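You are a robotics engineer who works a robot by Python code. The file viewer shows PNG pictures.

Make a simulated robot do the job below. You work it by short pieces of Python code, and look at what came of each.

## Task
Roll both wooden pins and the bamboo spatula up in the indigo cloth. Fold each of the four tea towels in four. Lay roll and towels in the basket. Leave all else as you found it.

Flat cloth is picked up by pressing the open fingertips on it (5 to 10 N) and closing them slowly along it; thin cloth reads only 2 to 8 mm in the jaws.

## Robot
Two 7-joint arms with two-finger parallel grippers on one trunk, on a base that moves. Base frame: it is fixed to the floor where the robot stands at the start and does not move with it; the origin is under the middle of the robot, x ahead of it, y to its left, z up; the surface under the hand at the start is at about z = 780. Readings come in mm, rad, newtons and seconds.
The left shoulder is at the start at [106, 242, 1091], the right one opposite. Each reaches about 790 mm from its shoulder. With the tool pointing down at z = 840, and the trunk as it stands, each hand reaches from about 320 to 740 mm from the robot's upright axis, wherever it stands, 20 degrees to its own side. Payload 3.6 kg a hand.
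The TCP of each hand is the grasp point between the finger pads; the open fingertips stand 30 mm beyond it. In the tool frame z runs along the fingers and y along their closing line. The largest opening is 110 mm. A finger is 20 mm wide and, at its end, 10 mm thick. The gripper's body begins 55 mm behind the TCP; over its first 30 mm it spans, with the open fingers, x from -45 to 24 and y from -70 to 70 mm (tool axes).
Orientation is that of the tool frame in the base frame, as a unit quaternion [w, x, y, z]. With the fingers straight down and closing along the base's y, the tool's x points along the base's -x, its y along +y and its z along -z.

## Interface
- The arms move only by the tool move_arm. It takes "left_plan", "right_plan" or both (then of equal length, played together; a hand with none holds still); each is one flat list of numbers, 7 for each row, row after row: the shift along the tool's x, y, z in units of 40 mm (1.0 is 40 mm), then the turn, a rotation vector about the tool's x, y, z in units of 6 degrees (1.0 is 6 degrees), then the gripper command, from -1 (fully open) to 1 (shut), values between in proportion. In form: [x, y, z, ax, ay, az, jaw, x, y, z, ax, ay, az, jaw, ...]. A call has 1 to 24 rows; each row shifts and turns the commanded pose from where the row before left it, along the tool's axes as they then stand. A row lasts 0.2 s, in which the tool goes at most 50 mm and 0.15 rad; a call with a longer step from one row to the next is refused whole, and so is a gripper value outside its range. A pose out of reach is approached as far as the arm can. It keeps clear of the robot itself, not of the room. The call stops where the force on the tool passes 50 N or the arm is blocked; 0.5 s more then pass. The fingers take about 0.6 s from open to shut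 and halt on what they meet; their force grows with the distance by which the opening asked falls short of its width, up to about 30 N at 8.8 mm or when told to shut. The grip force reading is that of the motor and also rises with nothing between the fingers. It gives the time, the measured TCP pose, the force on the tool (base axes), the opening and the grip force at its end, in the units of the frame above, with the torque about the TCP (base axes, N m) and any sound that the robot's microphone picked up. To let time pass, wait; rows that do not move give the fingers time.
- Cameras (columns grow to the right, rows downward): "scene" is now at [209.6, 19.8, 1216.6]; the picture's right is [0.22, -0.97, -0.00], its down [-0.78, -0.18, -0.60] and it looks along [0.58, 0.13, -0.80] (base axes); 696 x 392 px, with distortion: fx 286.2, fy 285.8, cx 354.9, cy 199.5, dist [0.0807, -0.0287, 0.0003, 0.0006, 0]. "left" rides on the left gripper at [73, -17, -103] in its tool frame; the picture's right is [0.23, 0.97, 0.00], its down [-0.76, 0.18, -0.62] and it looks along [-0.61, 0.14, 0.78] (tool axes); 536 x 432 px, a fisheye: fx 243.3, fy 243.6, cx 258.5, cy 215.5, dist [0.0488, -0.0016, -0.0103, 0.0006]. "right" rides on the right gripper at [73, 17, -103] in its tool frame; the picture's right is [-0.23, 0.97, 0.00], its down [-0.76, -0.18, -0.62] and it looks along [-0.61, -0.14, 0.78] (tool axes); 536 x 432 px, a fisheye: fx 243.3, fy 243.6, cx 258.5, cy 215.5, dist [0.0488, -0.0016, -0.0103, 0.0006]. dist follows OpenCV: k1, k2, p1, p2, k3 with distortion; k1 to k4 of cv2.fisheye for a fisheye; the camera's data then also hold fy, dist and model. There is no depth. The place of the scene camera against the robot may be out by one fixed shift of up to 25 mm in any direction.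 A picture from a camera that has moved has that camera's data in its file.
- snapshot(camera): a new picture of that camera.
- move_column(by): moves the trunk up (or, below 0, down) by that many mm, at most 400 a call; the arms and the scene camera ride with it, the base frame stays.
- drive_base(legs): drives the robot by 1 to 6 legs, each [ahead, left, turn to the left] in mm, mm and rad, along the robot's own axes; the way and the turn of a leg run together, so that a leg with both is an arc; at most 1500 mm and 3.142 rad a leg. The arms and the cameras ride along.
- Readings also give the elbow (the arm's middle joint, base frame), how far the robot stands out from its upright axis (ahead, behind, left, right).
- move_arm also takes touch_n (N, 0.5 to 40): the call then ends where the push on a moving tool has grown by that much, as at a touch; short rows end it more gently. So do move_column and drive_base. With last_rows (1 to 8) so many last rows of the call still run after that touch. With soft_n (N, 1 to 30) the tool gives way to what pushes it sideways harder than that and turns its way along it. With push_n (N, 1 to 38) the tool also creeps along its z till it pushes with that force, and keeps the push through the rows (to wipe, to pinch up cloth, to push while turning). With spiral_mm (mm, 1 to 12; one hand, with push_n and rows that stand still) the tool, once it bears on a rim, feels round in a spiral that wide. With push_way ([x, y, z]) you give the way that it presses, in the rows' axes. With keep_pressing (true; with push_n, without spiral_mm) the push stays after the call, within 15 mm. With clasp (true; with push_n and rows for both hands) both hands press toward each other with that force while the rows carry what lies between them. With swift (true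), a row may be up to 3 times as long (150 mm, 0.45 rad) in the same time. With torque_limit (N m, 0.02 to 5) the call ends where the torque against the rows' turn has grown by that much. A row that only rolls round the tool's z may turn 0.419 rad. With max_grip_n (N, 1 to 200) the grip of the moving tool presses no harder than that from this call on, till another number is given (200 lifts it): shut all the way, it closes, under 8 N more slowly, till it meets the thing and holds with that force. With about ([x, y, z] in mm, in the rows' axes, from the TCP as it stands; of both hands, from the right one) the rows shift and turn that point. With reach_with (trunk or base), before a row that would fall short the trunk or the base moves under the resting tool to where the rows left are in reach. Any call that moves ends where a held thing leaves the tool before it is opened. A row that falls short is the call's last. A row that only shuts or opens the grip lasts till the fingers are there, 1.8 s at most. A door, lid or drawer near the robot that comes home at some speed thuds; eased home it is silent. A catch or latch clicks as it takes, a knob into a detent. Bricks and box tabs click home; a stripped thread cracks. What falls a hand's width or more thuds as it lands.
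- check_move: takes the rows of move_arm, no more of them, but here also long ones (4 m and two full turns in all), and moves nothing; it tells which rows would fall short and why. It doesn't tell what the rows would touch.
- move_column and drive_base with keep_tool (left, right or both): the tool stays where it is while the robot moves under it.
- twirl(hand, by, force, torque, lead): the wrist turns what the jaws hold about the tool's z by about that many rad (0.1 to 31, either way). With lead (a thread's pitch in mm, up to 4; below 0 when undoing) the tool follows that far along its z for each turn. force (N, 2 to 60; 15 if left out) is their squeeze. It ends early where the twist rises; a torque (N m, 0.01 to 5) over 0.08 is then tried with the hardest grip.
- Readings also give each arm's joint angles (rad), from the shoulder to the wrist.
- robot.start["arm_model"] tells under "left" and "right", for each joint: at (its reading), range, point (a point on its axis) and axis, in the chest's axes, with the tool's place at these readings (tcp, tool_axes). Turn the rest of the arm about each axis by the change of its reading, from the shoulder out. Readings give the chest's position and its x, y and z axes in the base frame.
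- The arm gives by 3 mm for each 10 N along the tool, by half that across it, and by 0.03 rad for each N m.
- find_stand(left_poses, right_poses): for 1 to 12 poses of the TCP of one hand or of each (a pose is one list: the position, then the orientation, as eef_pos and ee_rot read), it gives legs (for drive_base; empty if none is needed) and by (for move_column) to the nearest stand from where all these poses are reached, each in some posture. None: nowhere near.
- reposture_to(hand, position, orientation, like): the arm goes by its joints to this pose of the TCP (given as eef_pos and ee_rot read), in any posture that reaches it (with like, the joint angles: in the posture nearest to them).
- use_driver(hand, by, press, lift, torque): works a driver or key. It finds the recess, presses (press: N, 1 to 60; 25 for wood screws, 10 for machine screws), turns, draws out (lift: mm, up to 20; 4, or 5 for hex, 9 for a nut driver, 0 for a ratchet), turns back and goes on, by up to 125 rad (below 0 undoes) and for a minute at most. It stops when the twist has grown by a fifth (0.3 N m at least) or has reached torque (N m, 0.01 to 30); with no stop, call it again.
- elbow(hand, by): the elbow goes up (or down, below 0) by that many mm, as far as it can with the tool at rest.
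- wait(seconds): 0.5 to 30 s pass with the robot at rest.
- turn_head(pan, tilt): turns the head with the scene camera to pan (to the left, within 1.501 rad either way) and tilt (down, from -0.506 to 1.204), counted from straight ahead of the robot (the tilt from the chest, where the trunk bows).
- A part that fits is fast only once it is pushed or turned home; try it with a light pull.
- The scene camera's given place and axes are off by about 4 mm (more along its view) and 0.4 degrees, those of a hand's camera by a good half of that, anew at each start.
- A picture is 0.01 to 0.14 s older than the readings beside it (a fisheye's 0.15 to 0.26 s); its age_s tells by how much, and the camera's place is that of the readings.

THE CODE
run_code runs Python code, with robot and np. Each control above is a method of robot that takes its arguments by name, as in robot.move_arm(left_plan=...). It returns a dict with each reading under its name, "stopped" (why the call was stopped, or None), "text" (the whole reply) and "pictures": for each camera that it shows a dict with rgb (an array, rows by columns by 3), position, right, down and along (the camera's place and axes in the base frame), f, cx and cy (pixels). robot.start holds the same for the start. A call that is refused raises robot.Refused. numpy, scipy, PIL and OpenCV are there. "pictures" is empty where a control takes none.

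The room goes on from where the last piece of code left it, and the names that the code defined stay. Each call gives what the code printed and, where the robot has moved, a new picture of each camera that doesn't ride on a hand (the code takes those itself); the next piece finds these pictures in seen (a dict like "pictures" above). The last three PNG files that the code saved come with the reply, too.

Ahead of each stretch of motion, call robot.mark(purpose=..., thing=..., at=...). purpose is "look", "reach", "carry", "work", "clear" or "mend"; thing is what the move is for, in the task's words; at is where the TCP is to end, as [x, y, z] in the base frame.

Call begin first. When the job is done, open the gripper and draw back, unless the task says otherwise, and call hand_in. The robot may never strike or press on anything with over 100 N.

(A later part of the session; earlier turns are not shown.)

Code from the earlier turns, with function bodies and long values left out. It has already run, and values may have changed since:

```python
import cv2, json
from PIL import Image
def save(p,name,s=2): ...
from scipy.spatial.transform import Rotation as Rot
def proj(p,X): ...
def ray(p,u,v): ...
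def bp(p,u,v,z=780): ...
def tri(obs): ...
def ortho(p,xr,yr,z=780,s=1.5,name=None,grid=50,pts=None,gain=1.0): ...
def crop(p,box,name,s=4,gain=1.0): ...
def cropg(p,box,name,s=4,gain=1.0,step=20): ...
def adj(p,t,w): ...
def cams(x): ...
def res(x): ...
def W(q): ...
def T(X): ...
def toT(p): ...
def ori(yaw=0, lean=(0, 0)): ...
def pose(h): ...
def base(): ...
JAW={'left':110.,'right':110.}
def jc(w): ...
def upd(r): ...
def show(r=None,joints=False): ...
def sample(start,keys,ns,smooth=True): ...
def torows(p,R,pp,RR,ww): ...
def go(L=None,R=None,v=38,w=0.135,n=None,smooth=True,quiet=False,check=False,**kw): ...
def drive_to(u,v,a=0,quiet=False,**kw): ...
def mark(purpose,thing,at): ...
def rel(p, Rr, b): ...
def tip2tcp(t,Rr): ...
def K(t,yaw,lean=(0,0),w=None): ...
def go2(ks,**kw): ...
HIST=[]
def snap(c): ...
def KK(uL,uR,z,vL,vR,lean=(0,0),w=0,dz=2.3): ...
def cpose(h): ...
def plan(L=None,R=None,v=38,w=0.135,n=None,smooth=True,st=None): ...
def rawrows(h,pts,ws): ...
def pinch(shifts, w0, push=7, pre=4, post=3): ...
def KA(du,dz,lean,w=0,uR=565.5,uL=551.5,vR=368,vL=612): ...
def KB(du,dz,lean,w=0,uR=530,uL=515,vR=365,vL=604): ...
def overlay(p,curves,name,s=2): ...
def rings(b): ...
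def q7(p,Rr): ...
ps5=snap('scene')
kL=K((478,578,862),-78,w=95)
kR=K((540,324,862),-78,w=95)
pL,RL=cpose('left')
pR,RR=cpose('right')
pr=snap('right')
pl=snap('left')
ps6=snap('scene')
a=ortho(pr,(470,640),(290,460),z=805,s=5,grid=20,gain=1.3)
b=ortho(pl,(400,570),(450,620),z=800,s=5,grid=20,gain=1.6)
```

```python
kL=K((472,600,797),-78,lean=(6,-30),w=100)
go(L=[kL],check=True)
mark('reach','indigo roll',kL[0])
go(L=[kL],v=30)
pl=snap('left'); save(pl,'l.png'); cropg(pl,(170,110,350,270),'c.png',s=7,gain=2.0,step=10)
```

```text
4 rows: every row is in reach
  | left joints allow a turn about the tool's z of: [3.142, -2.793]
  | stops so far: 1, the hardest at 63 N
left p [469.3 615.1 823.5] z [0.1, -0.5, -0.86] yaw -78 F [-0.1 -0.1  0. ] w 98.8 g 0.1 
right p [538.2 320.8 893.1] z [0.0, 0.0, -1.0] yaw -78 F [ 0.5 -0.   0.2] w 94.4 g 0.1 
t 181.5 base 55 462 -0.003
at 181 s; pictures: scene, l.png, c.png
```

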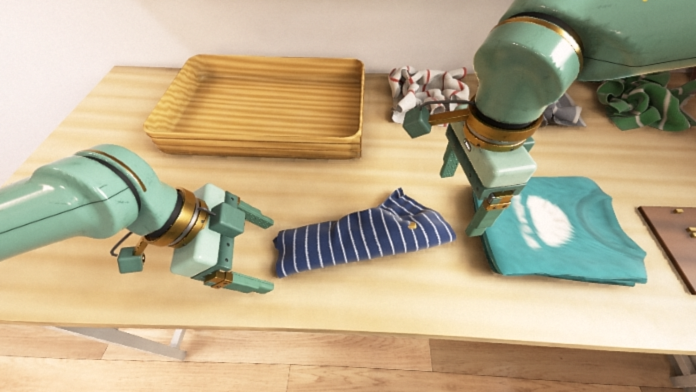

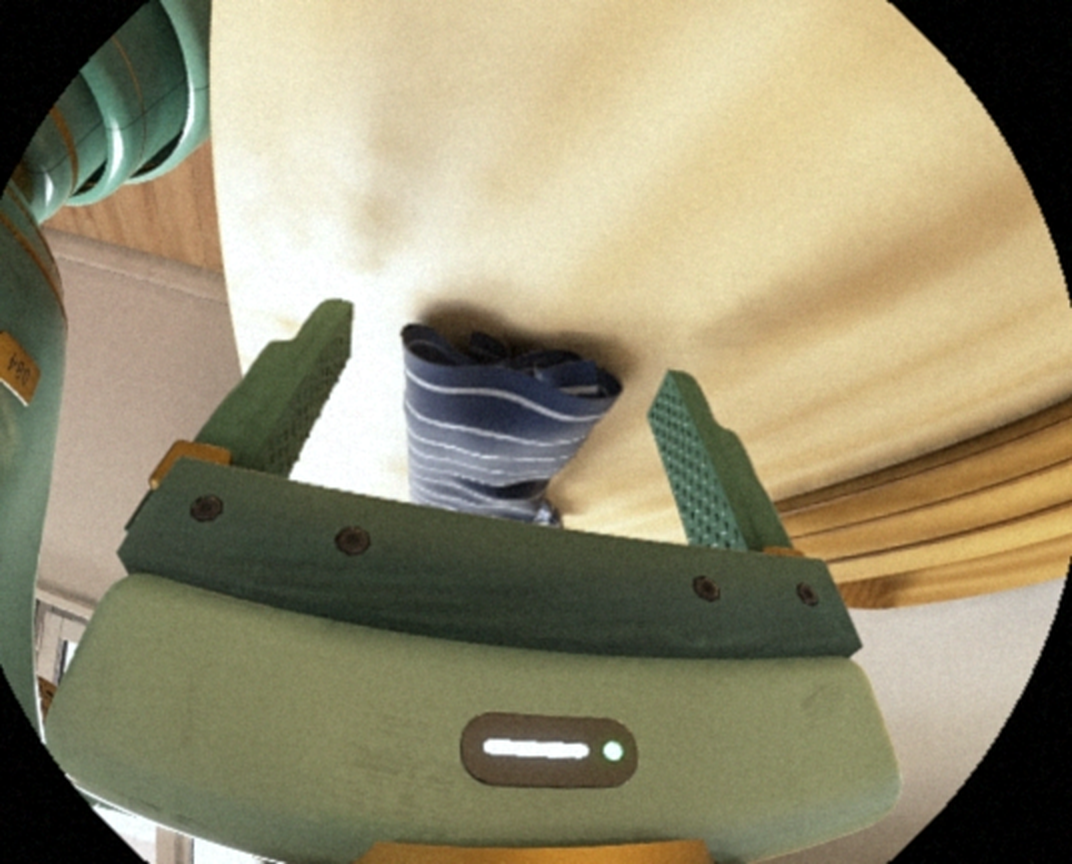

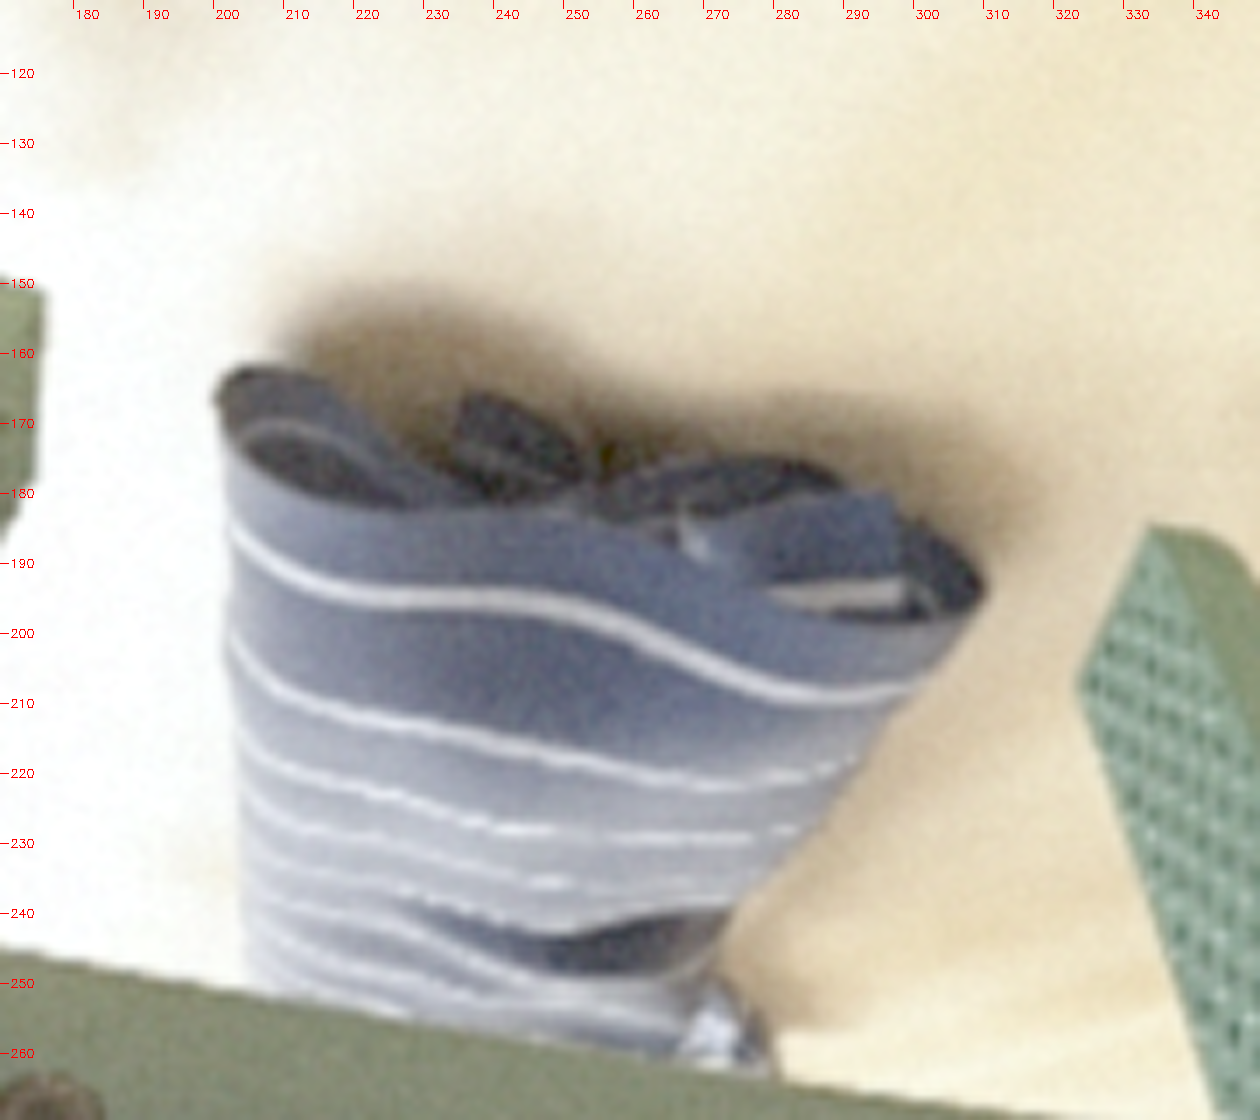

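```python
for i in range(len(HIST)-14,len(HIST)): print(i,HIST[i][0],HIST[i][1],np.round(HIST[i][2]['position']).tolist())
Ls=[h[2] for h in HIST if h[0]=='left']; Rs=[h[2] for h in HIST if h[0]=='right']
from scipy.ndimage import map_coordinates,gaussian_filter
ax=np.array([-0.216,0.976,0]); nx=np.array([0.976,0.216,0]); c0=np.array([506.,455.,0])
def section(ps_,off,s0,s1,z0=778,z1=835,k=5):
    ss=np.arange(s1,s0,-1/k); zs=np.arange(z1,z0,-1/k); SS,ZZ=np.meshgrid(ss,zs)
    P=c0+SS[...,None]*ax+off*nx; P[...,2]=ZZ
    ch=[]
    for p in ps_:
        uv=proj(p,P).astype(np.float32); g=cv2.remap(p['rgb'][...,0],uv[...,0],uv[...,1],cv2.INTER_CUBIC).astype(float)
        ch.append(np.clip((g-np.percentile(g,10))/(160-np.percentile(g,10)),0,1))
    while len(ch)<3: ch.append(0*ch[0])
    im=(np.stack(ch,-1)*255).astype(np.uint8).copy()
    for z in range(780,z1,10): cv2.line(im,(0,int((z1-z)*k)),(im.shape[1],int((z1-z)*k)),(90,90,160),1); cv2.putText(im,str(z),(0,int((z1-z)*k)),0,0.4,(255,255,255),1)
    for s_ in range(-160,161,20):
        if s0<s_<s1: cv2.putText(im,str(s_),(int((s1-s_)*k),12),0,0.4,(255,255,255),1); cv2.line(im,(int((s1-s_)*k),0),(int((s1-s_)*k),20),(255,255,255),1)
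    return im
Image.fromarray(np.vstack([np.hstack([section([Ls[-1],Ls[-2]],o,0,155),section([Rs[-1],Rs[-2]],o,-155,0)]) for o in (22,10,-4,-18)])).save('a.png')
```

```text
53 right 169.7 [462.0, 279.0, 1023.0]
54 scene 169.7 [290.0, 456.0, 1212.0]
55 left 172.1 [525.0, 559.0, 945.0]
56 scene 172.1 [290.0, 456.0, 1212.0]
57 right 174.0 [556.0, 377.0, 1001.0]
58 left 174.0 [525.0, 559.0, 934.0]
59 scene 174.0 [289.0, 456.0, 1213.0]
60 right 177.7 [564.0, 402.0, 963.0]
61 left 177.7 [526.0, 557.0, 946.0]
62 scene 177.7 [289.0, 455.0, 1212.0]
63 right 180.3 [540.0, 396.0, 996.0]
64 left 180.3 [444.0, 643.0, 995.0]
65 scene 180.3 [289.0, 456.0, 1213.0]
66 left 181.5 [429.0, 725.0, 874.0]
at 181 s; pictures: a.png
```

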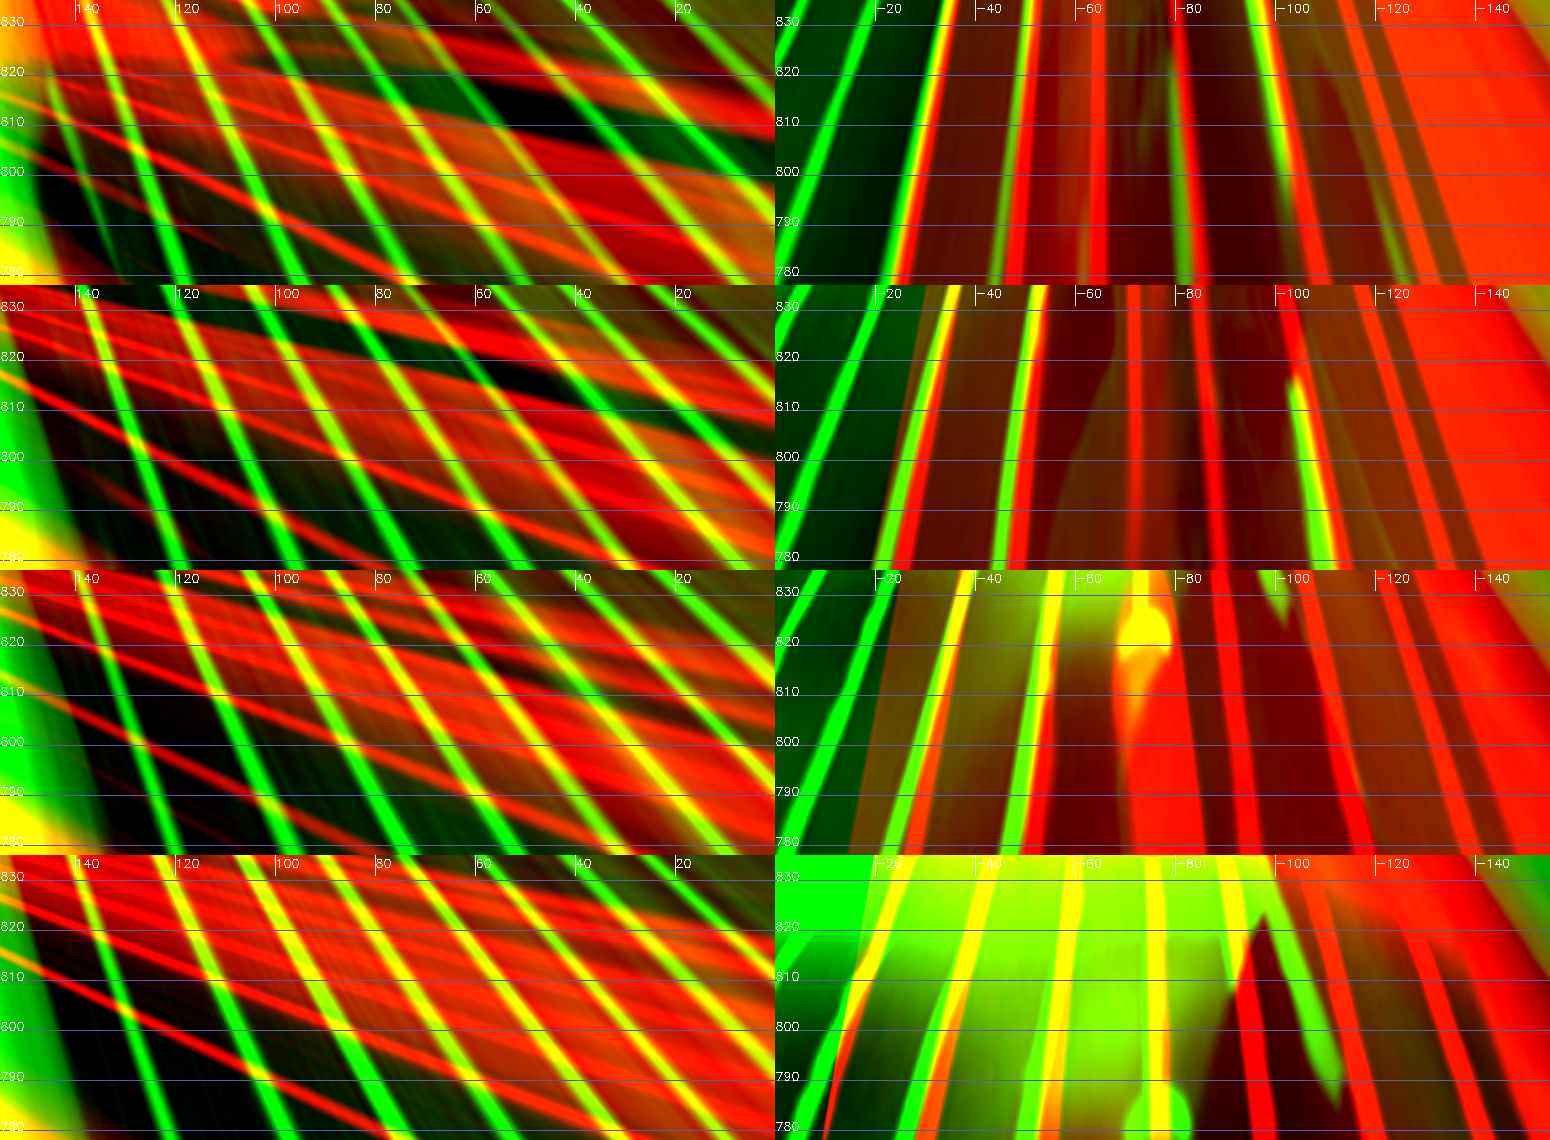

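```python
kL=K((477.5,578,785),-78,w=92); kR=K((536,335,783),-72,w=88)
mark('reach','indigo roll',kL[0])
r=go(L=[K((476,586,792),-78,lean=(2,-11),w=96),kL],R=[K((536,334,806),-73,w=90),kR],v=[30,14])
if not r['stopped']:
    ws=[74,58,44,32,20,12,0,0,0]
    r=upd(robot.move_arm(left_plan=rawrows('left',[[0,0,0]]*9,ws),right_plan=rawrows('right',[[0,0,0]]*9,ws),max_grip_n=14)); JAW['left']=JAW['right']=0.; show(r)
pr=snap('right'); pl=snap('left'); ps7=snap('scene'); save(pr,'r.png'); save(pl,'l.png')
cropg(ps7,(240,170,480,300),'a.png',s=6,gain=1.3)
```

```text
| left joints allow a turn about the tool's z of: [4.189, -2.269]
  | right joints allow a turn about the tool's z of: [4.538, -2.094]
  | stops so far: 1, the hardest at 63 N
left p [476.8 578.2 814.5] z [0.0, 0.0, -1.0] yaw -78 F [-0.2 -0.4  0. ] w 90.8 g 0.0 
right p [536.3 334.4 813.2] z [-0.0, -0.0, -1.0] yaw -72 F [0.7 0.2 0.1] w 87.6 g 0.0 
t 183.9 base 55 462 -0.003
  | left joints allow a turn about the tool's z of: [4.189, -2.269]
  | right joints allow a turn about the tool's z of: [4.538, -2.094]
  | stops so far: 1, the hardest at 63 N
left p [476.9 578.4 814.4] z [-0.0, 0.0, -1.0] yaw -78 F [-0.3  1.6  1.8] w 5.6 g 14.4 
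right p [535.9 334.5 813.8] z [-0.0, -0.0, -1.0] yaw -72 F [ 1.  -1.5  0.3] w 3.6 g 13.0 
t 199.6 base 55 462 -0.003
at 200 s; pictures: scene, r.png, l.png, a.png
```

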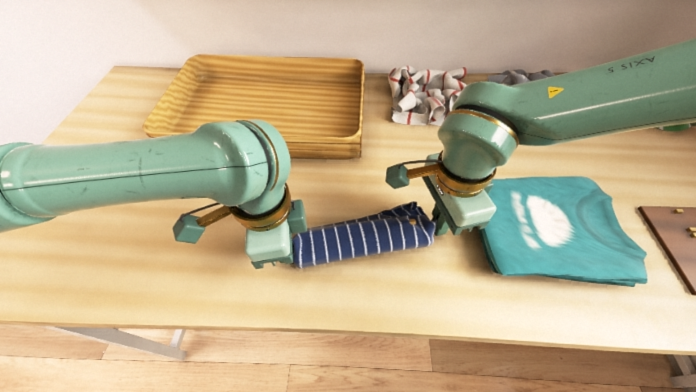

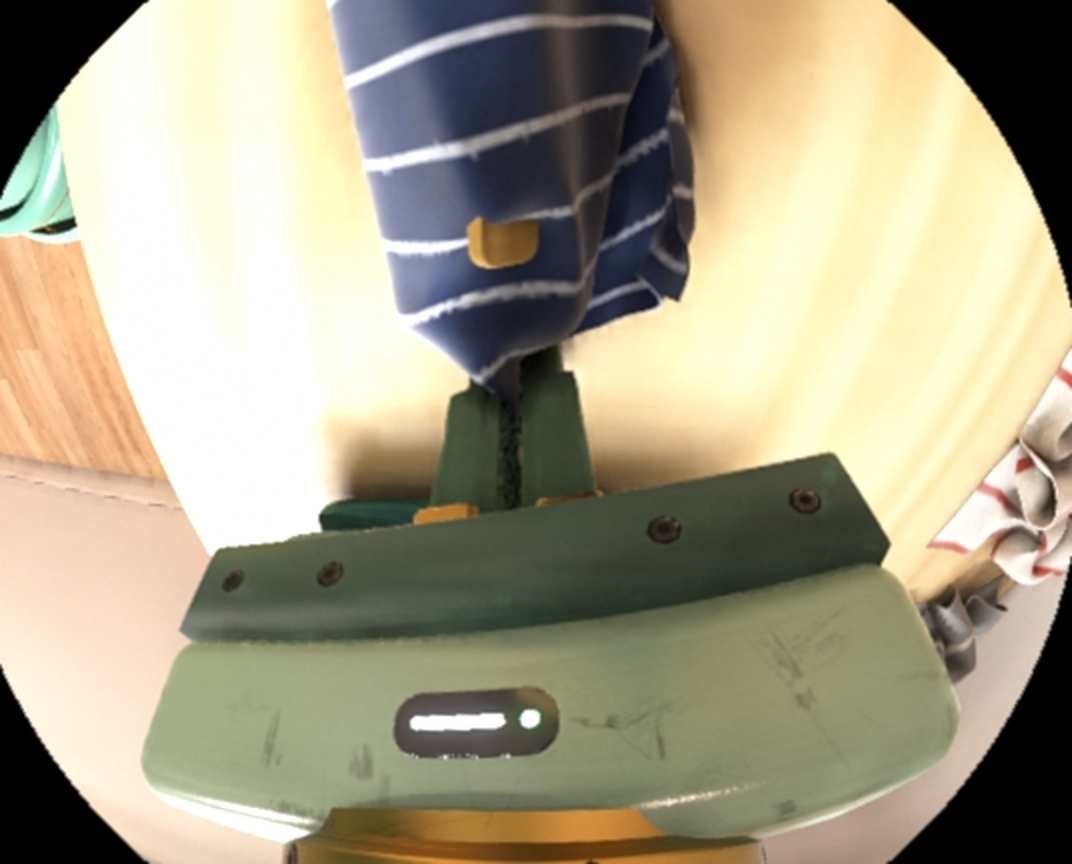

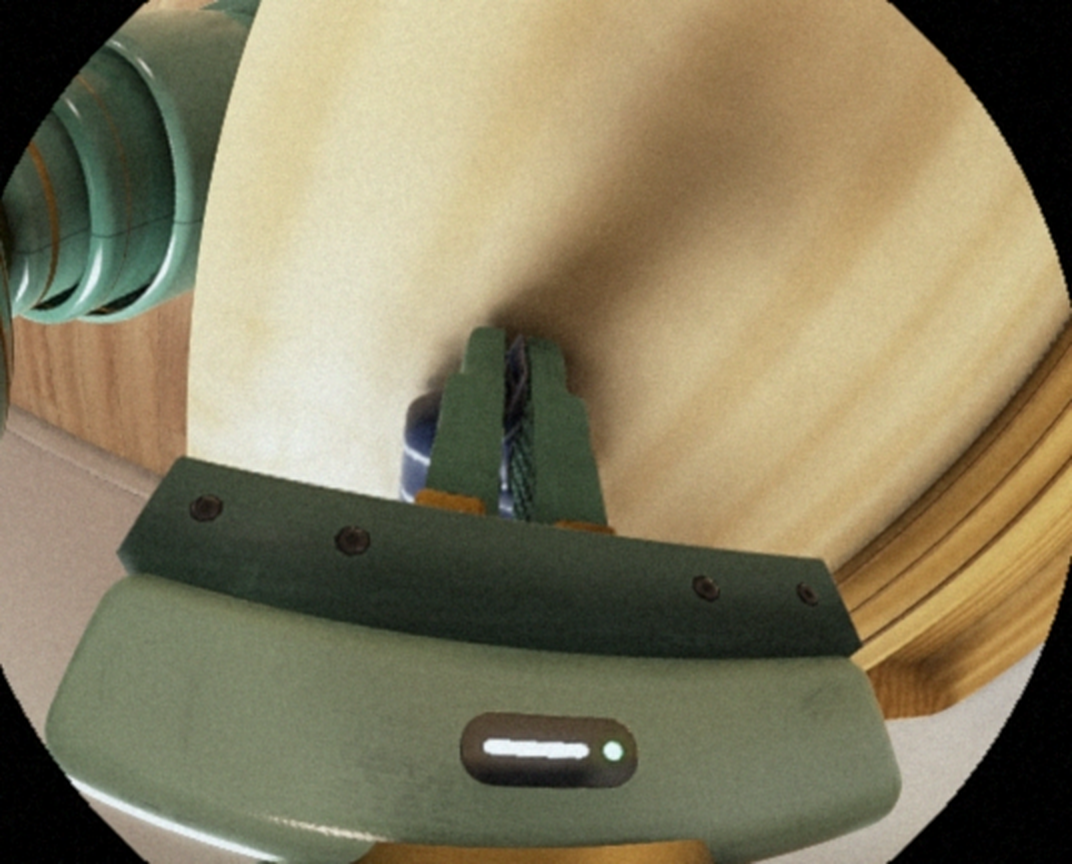

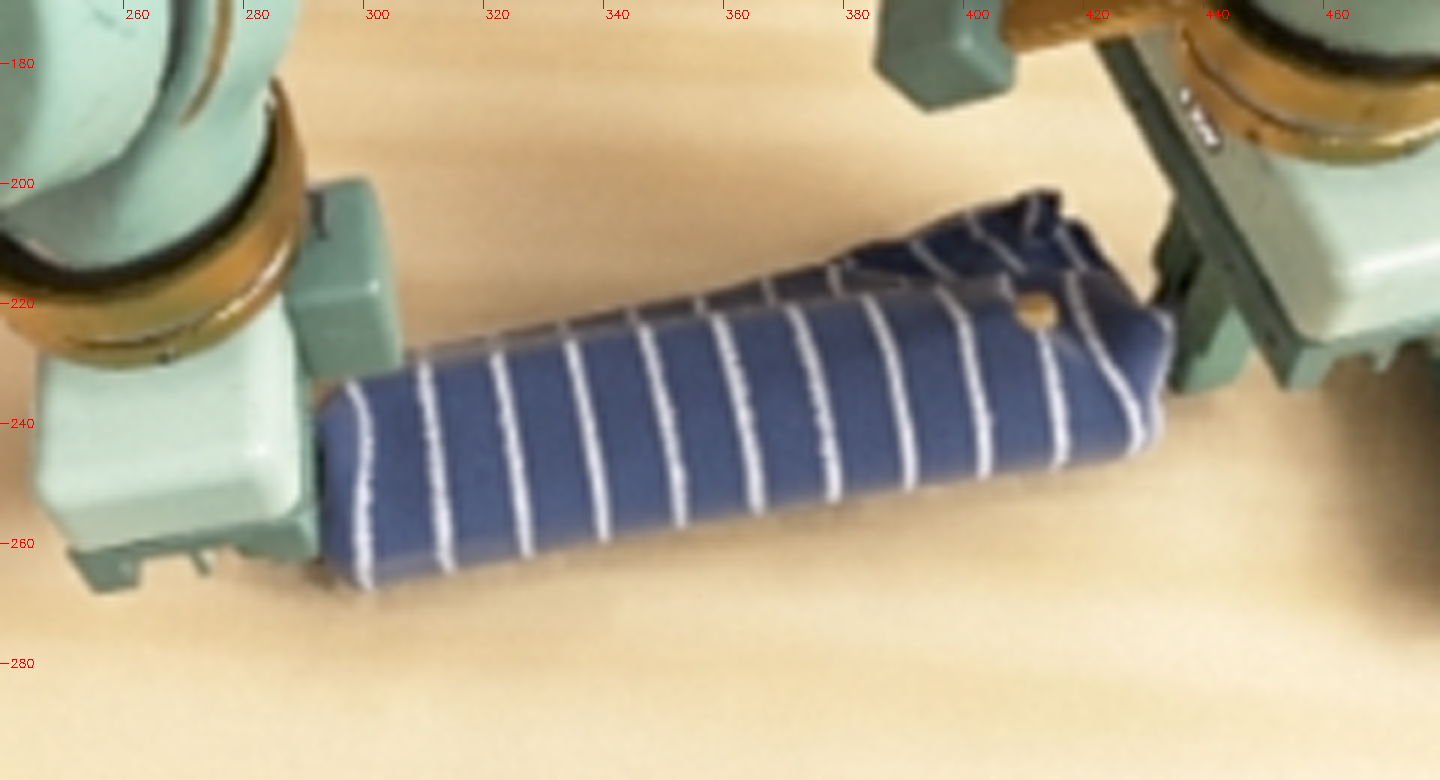

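```python
mark('carry','indigo roll',(506,456,840))
pL,RL=cpose('left'); pR,RR=cpose('right')
r=go(L=[(pL+[0,0,26],RL,None)],R=[(pR+[0,0,26],RR,None)],v=9)
pr=snap('right'); pl=snap('left'); ps8=snap('scene'); save(pr,'r.png'); save(pl,'l.png')
cropg(ps8,(240,160,480,290),'a.png',s=6,gain=1.3)
```

```text
| left joints allow a turn about the tool's z of: [4.189, -2.443]
  | right joints allow a turn about the tool's z of: [4.538, -2.094]
  | stops so far: 1, the hardest at 63 N
left p [477.5 578.5 840.2] z [-0.0, 0.0, -1.0] yaw -78 F [-0.1  0.5 -0.8] w 5.6 g 14.0 
right p [536.3 334.2 838.9] z [-0.0, -0.0, -1.0] yaw -72 F [ 0.8 -1.2 -0.6] w 3.6 g 12.5 
t 201.7 base 55 462 -0.003
at 202 s; pictures: scene, r.png, l.png, a.png
```

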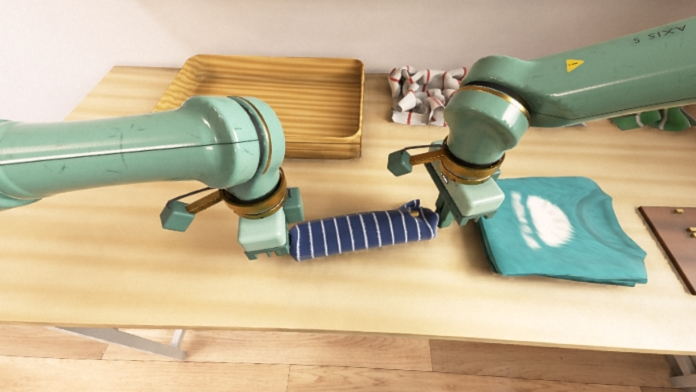

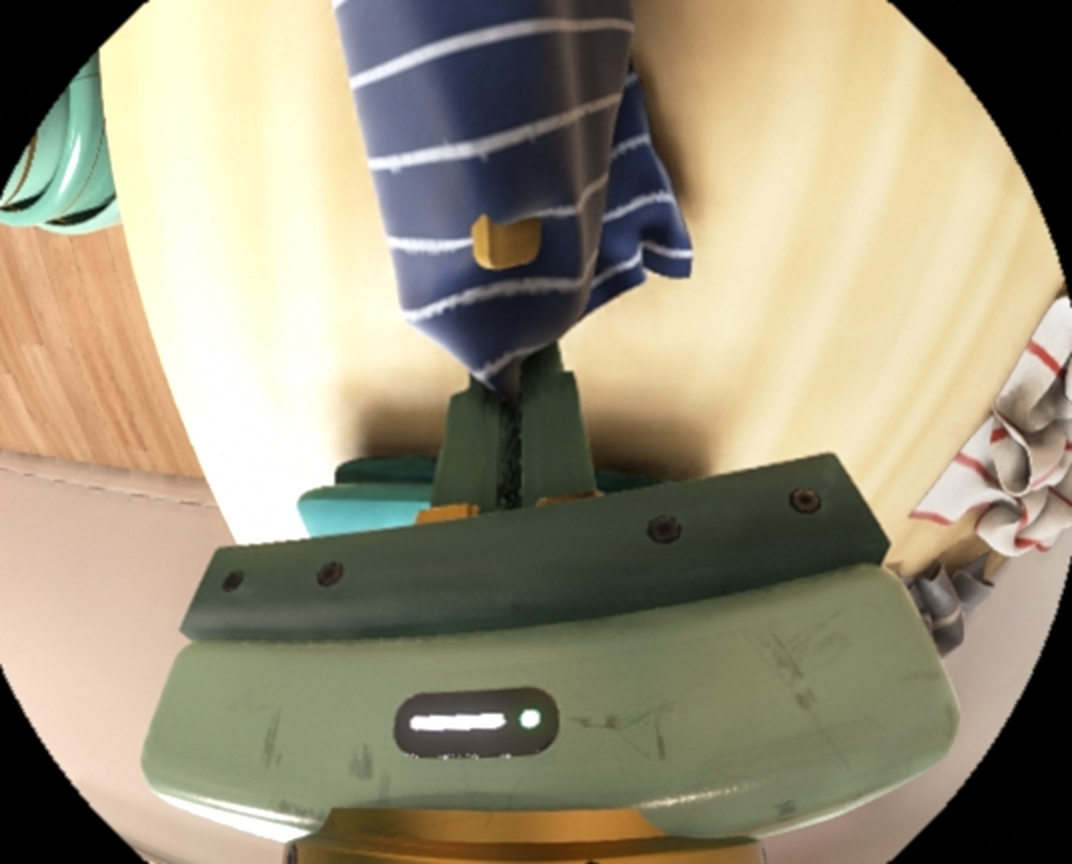

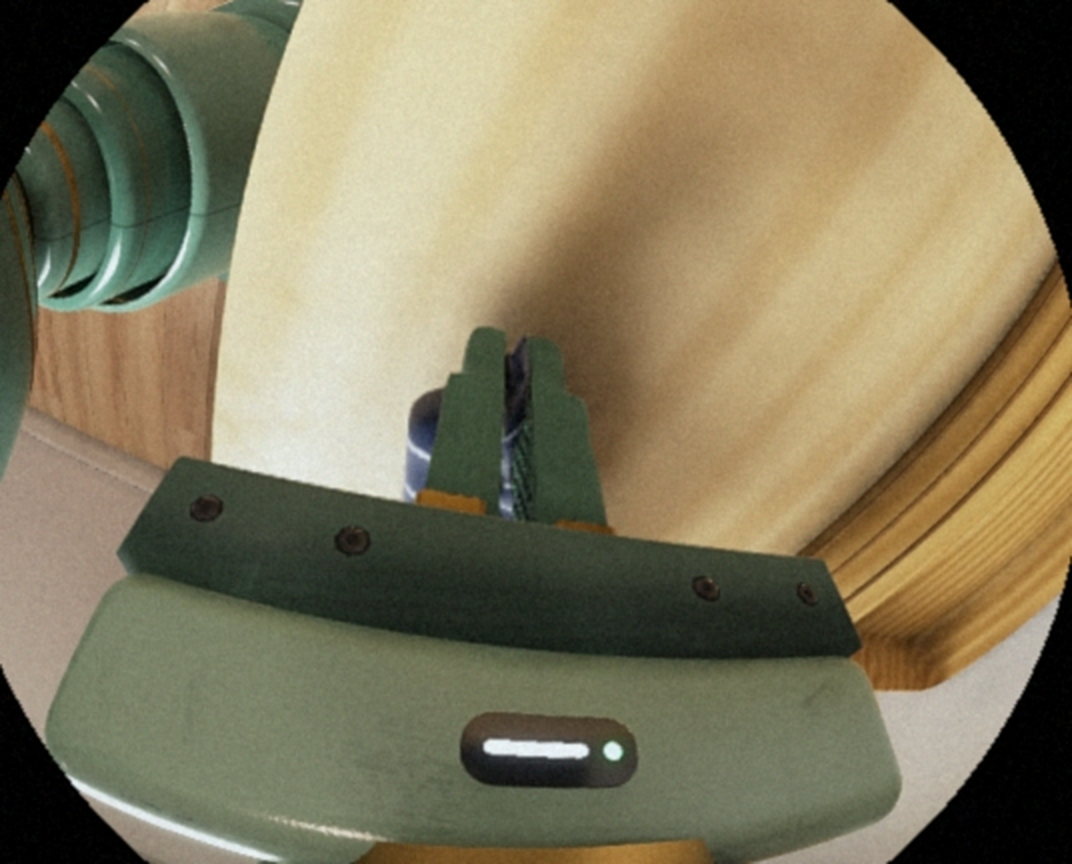

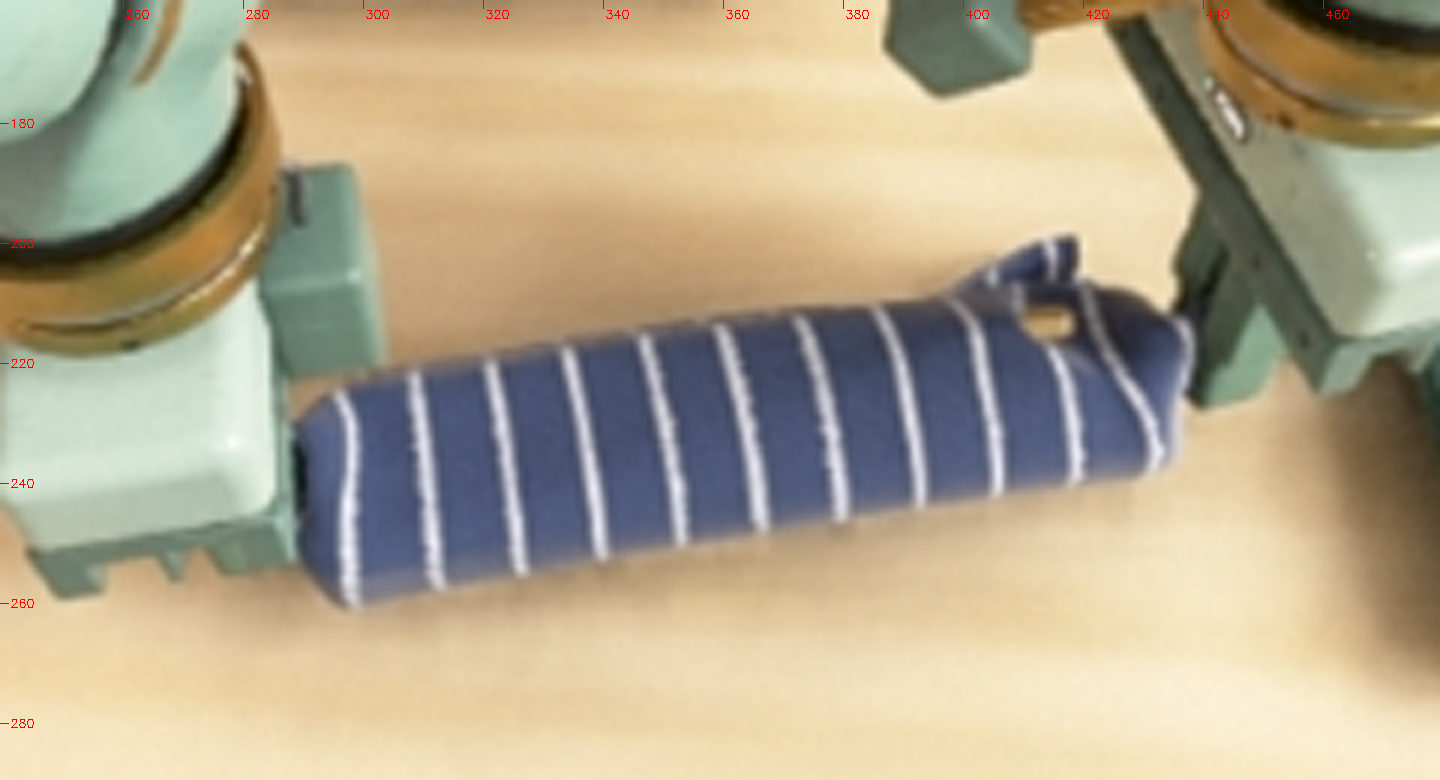

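```python
pL,RL=cpose('left'); pR,RR=cpose('right')
tL=pL+RL.apply([0,0,30]); tR=pR+RR.apply([0,0,30]); C0=(tL+tR)/2; print(tL,tR,C0)
G0=dict(L=(pL-C0,RL),R=(pR-C0,RR))
def rollpose(C,yaw=-12.5,lean=0):
    Q=Rot.from_rotvec(np.radians([0,-lean,0]))*Rot.from_euler('z',yaw,degrees=True)
    return tuple((np.array(C,float)+Q.apply(G0[h][0]),Q*G0[h][1],None) for h in 'LR')
for b in [(170,650,0),(170,675,0)]:
  for la in (14,20,26):
    ks=[rollpose((800,675,885),lean=la/2),rollpose((900,675,830),lean=la),rollpose((932,675,795),lean=la)]
    ks=[tuple((*rel(k[0],k[1],b),None) for k in kk) for kk in ks]
    print(b,la,end=' '); go2(ks,check=True)
ortho(ps6,(660,1020),(430,920),z=790,s=3,name='a.png',grid=20)
```

```text
[477.3 578.6 810.2] [536.3 334.1 808.9] [506.8 456.4 809.6]
(170, 650, 0) 14 11 rows: left hand would fall short: row 11 (row 11: the arm is stretched; short by 9.0 mm and 0.0 rad; the last pose is in reach with the trunk moved by -150.0 mm; with reach_with the robot looks for a place from which the rows are in reach)
right hand would fall short: row 10, 11 (row 10: the arm is stretched; short by 8.0 mm and 0.0 rad; the last pose is in reach with the trunk moved by -150.0 mm; with reach_with the robot looks for a place from which the rows are in reach)
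(170, 650, 0) 20 11 rows: every row is in reach
(170, 650, 0) 26 11 rows: every row is in reach
(170, 675, 0) 14 11 rows: left hand would fall short: row 11 (row 11: the arm is stretched; short by 16.0 mm and 0.0 rad; the last pose is in reach with the trunk moved by -150.0 mm; with reach_with the robot looks for a place from which the rows are in reach)
right hand would fall short: row 11 (row 11: the arm is stretched; short by 23.0 mm and 0.0 rad; the last pose is in reach with the trunk moved by -150.0 mm; with reach_with the robot looks for a place from which the rows are in reach)
(170, 675, 0) 20 11 rows: every row is in reach
(170, 675, 0) 26 11 rows: every row is in reach
at 204 s; pictures: scene, a.png
```

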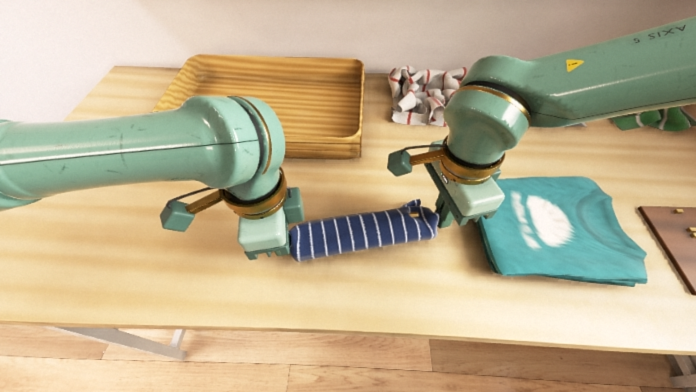

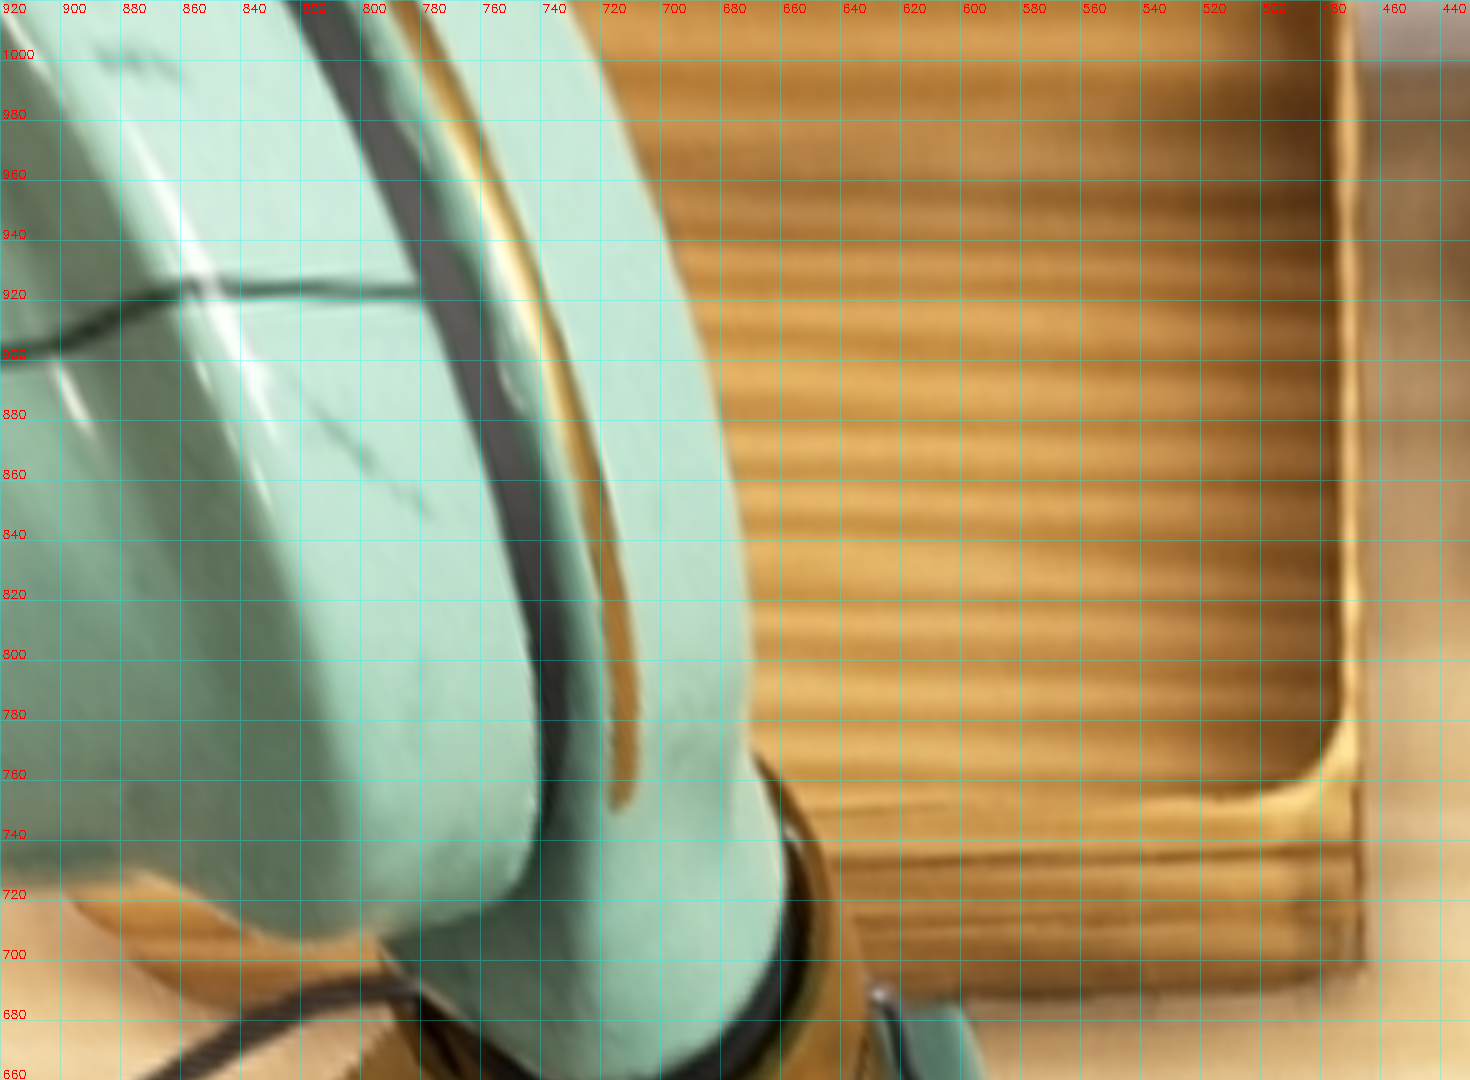

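```python
mark('carry','indigo roll',(925,675,825))
r=go2([rollpose((535,466,860),yaw=-6),rollpose((600,480,895),lean=3)],v=30)
if not r['stopped']: r=drive_to(168,655,0)
show(joints=True)
pr=snap('right'); pl=snap('left'); ps9=snap('scene'); save(pr,'r.png'); save(pl,'l.png')
ortho(ps9,(660,1020),(430,920),z=835,s=3,name='a.png',grid=20)
```

```text
| left joints allow a turn about the tool's z of: [3.665, -3.491]
  | right joints allow a turn about the tool's z of: [4.014, -1.92]
  | stops so far: 1, the hardest at 63 N
left p [595.1 605.4 926. ] z [0.05, 0.01, -1.0] yaw -91 F [-0.6  0.1 -0.9] w 5.6 g 13.2 
right p [600.7 355.1 924.9] z [0.05, -0.0, -1.0] yaw -85 F [ 0.3 -1.1 -0.8] w 3.6 g 12.0 
t 205.7 base 55 462 -0.003
  | stops so far: 1, the hardest at 63 N
left p [709.  798.4 925.6] z [0.05, 0.01, -1.0] yaw -91 F [ 0.1  0.2 -1. ] w 5.6 g 13.9 
right p [714.5 548.3 924.8] z [0.05, -0.0, -1.0] yaw -85 F [ 0.7 -1.3 -0.7] w 3.6 g 12.8 
t 220.8 base 169 654 0.003
left p [709.  798.4 925.6] z [0.05, 0.01, -1.0] yaw -91 F [ 0.1  0.2 -1. ] w 5.6 g 13.9 [1.67, 0.58, -1.3, 1.73, 2.2, -2.19, 0.31]
right p [714.5 548.3 924.8] z [0.05, -0.0, -1.0] yaw -85 F [ 0.7 -1.3 -0.7] w 3.6 g 12.8 [2.22, 0.4, -2.05, 1.66, -1.68, 1.46, -0.96]
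t 220.8 base 169 654 0.003
at 221 s; pictures: scene, r.png, l.png, a.png
```

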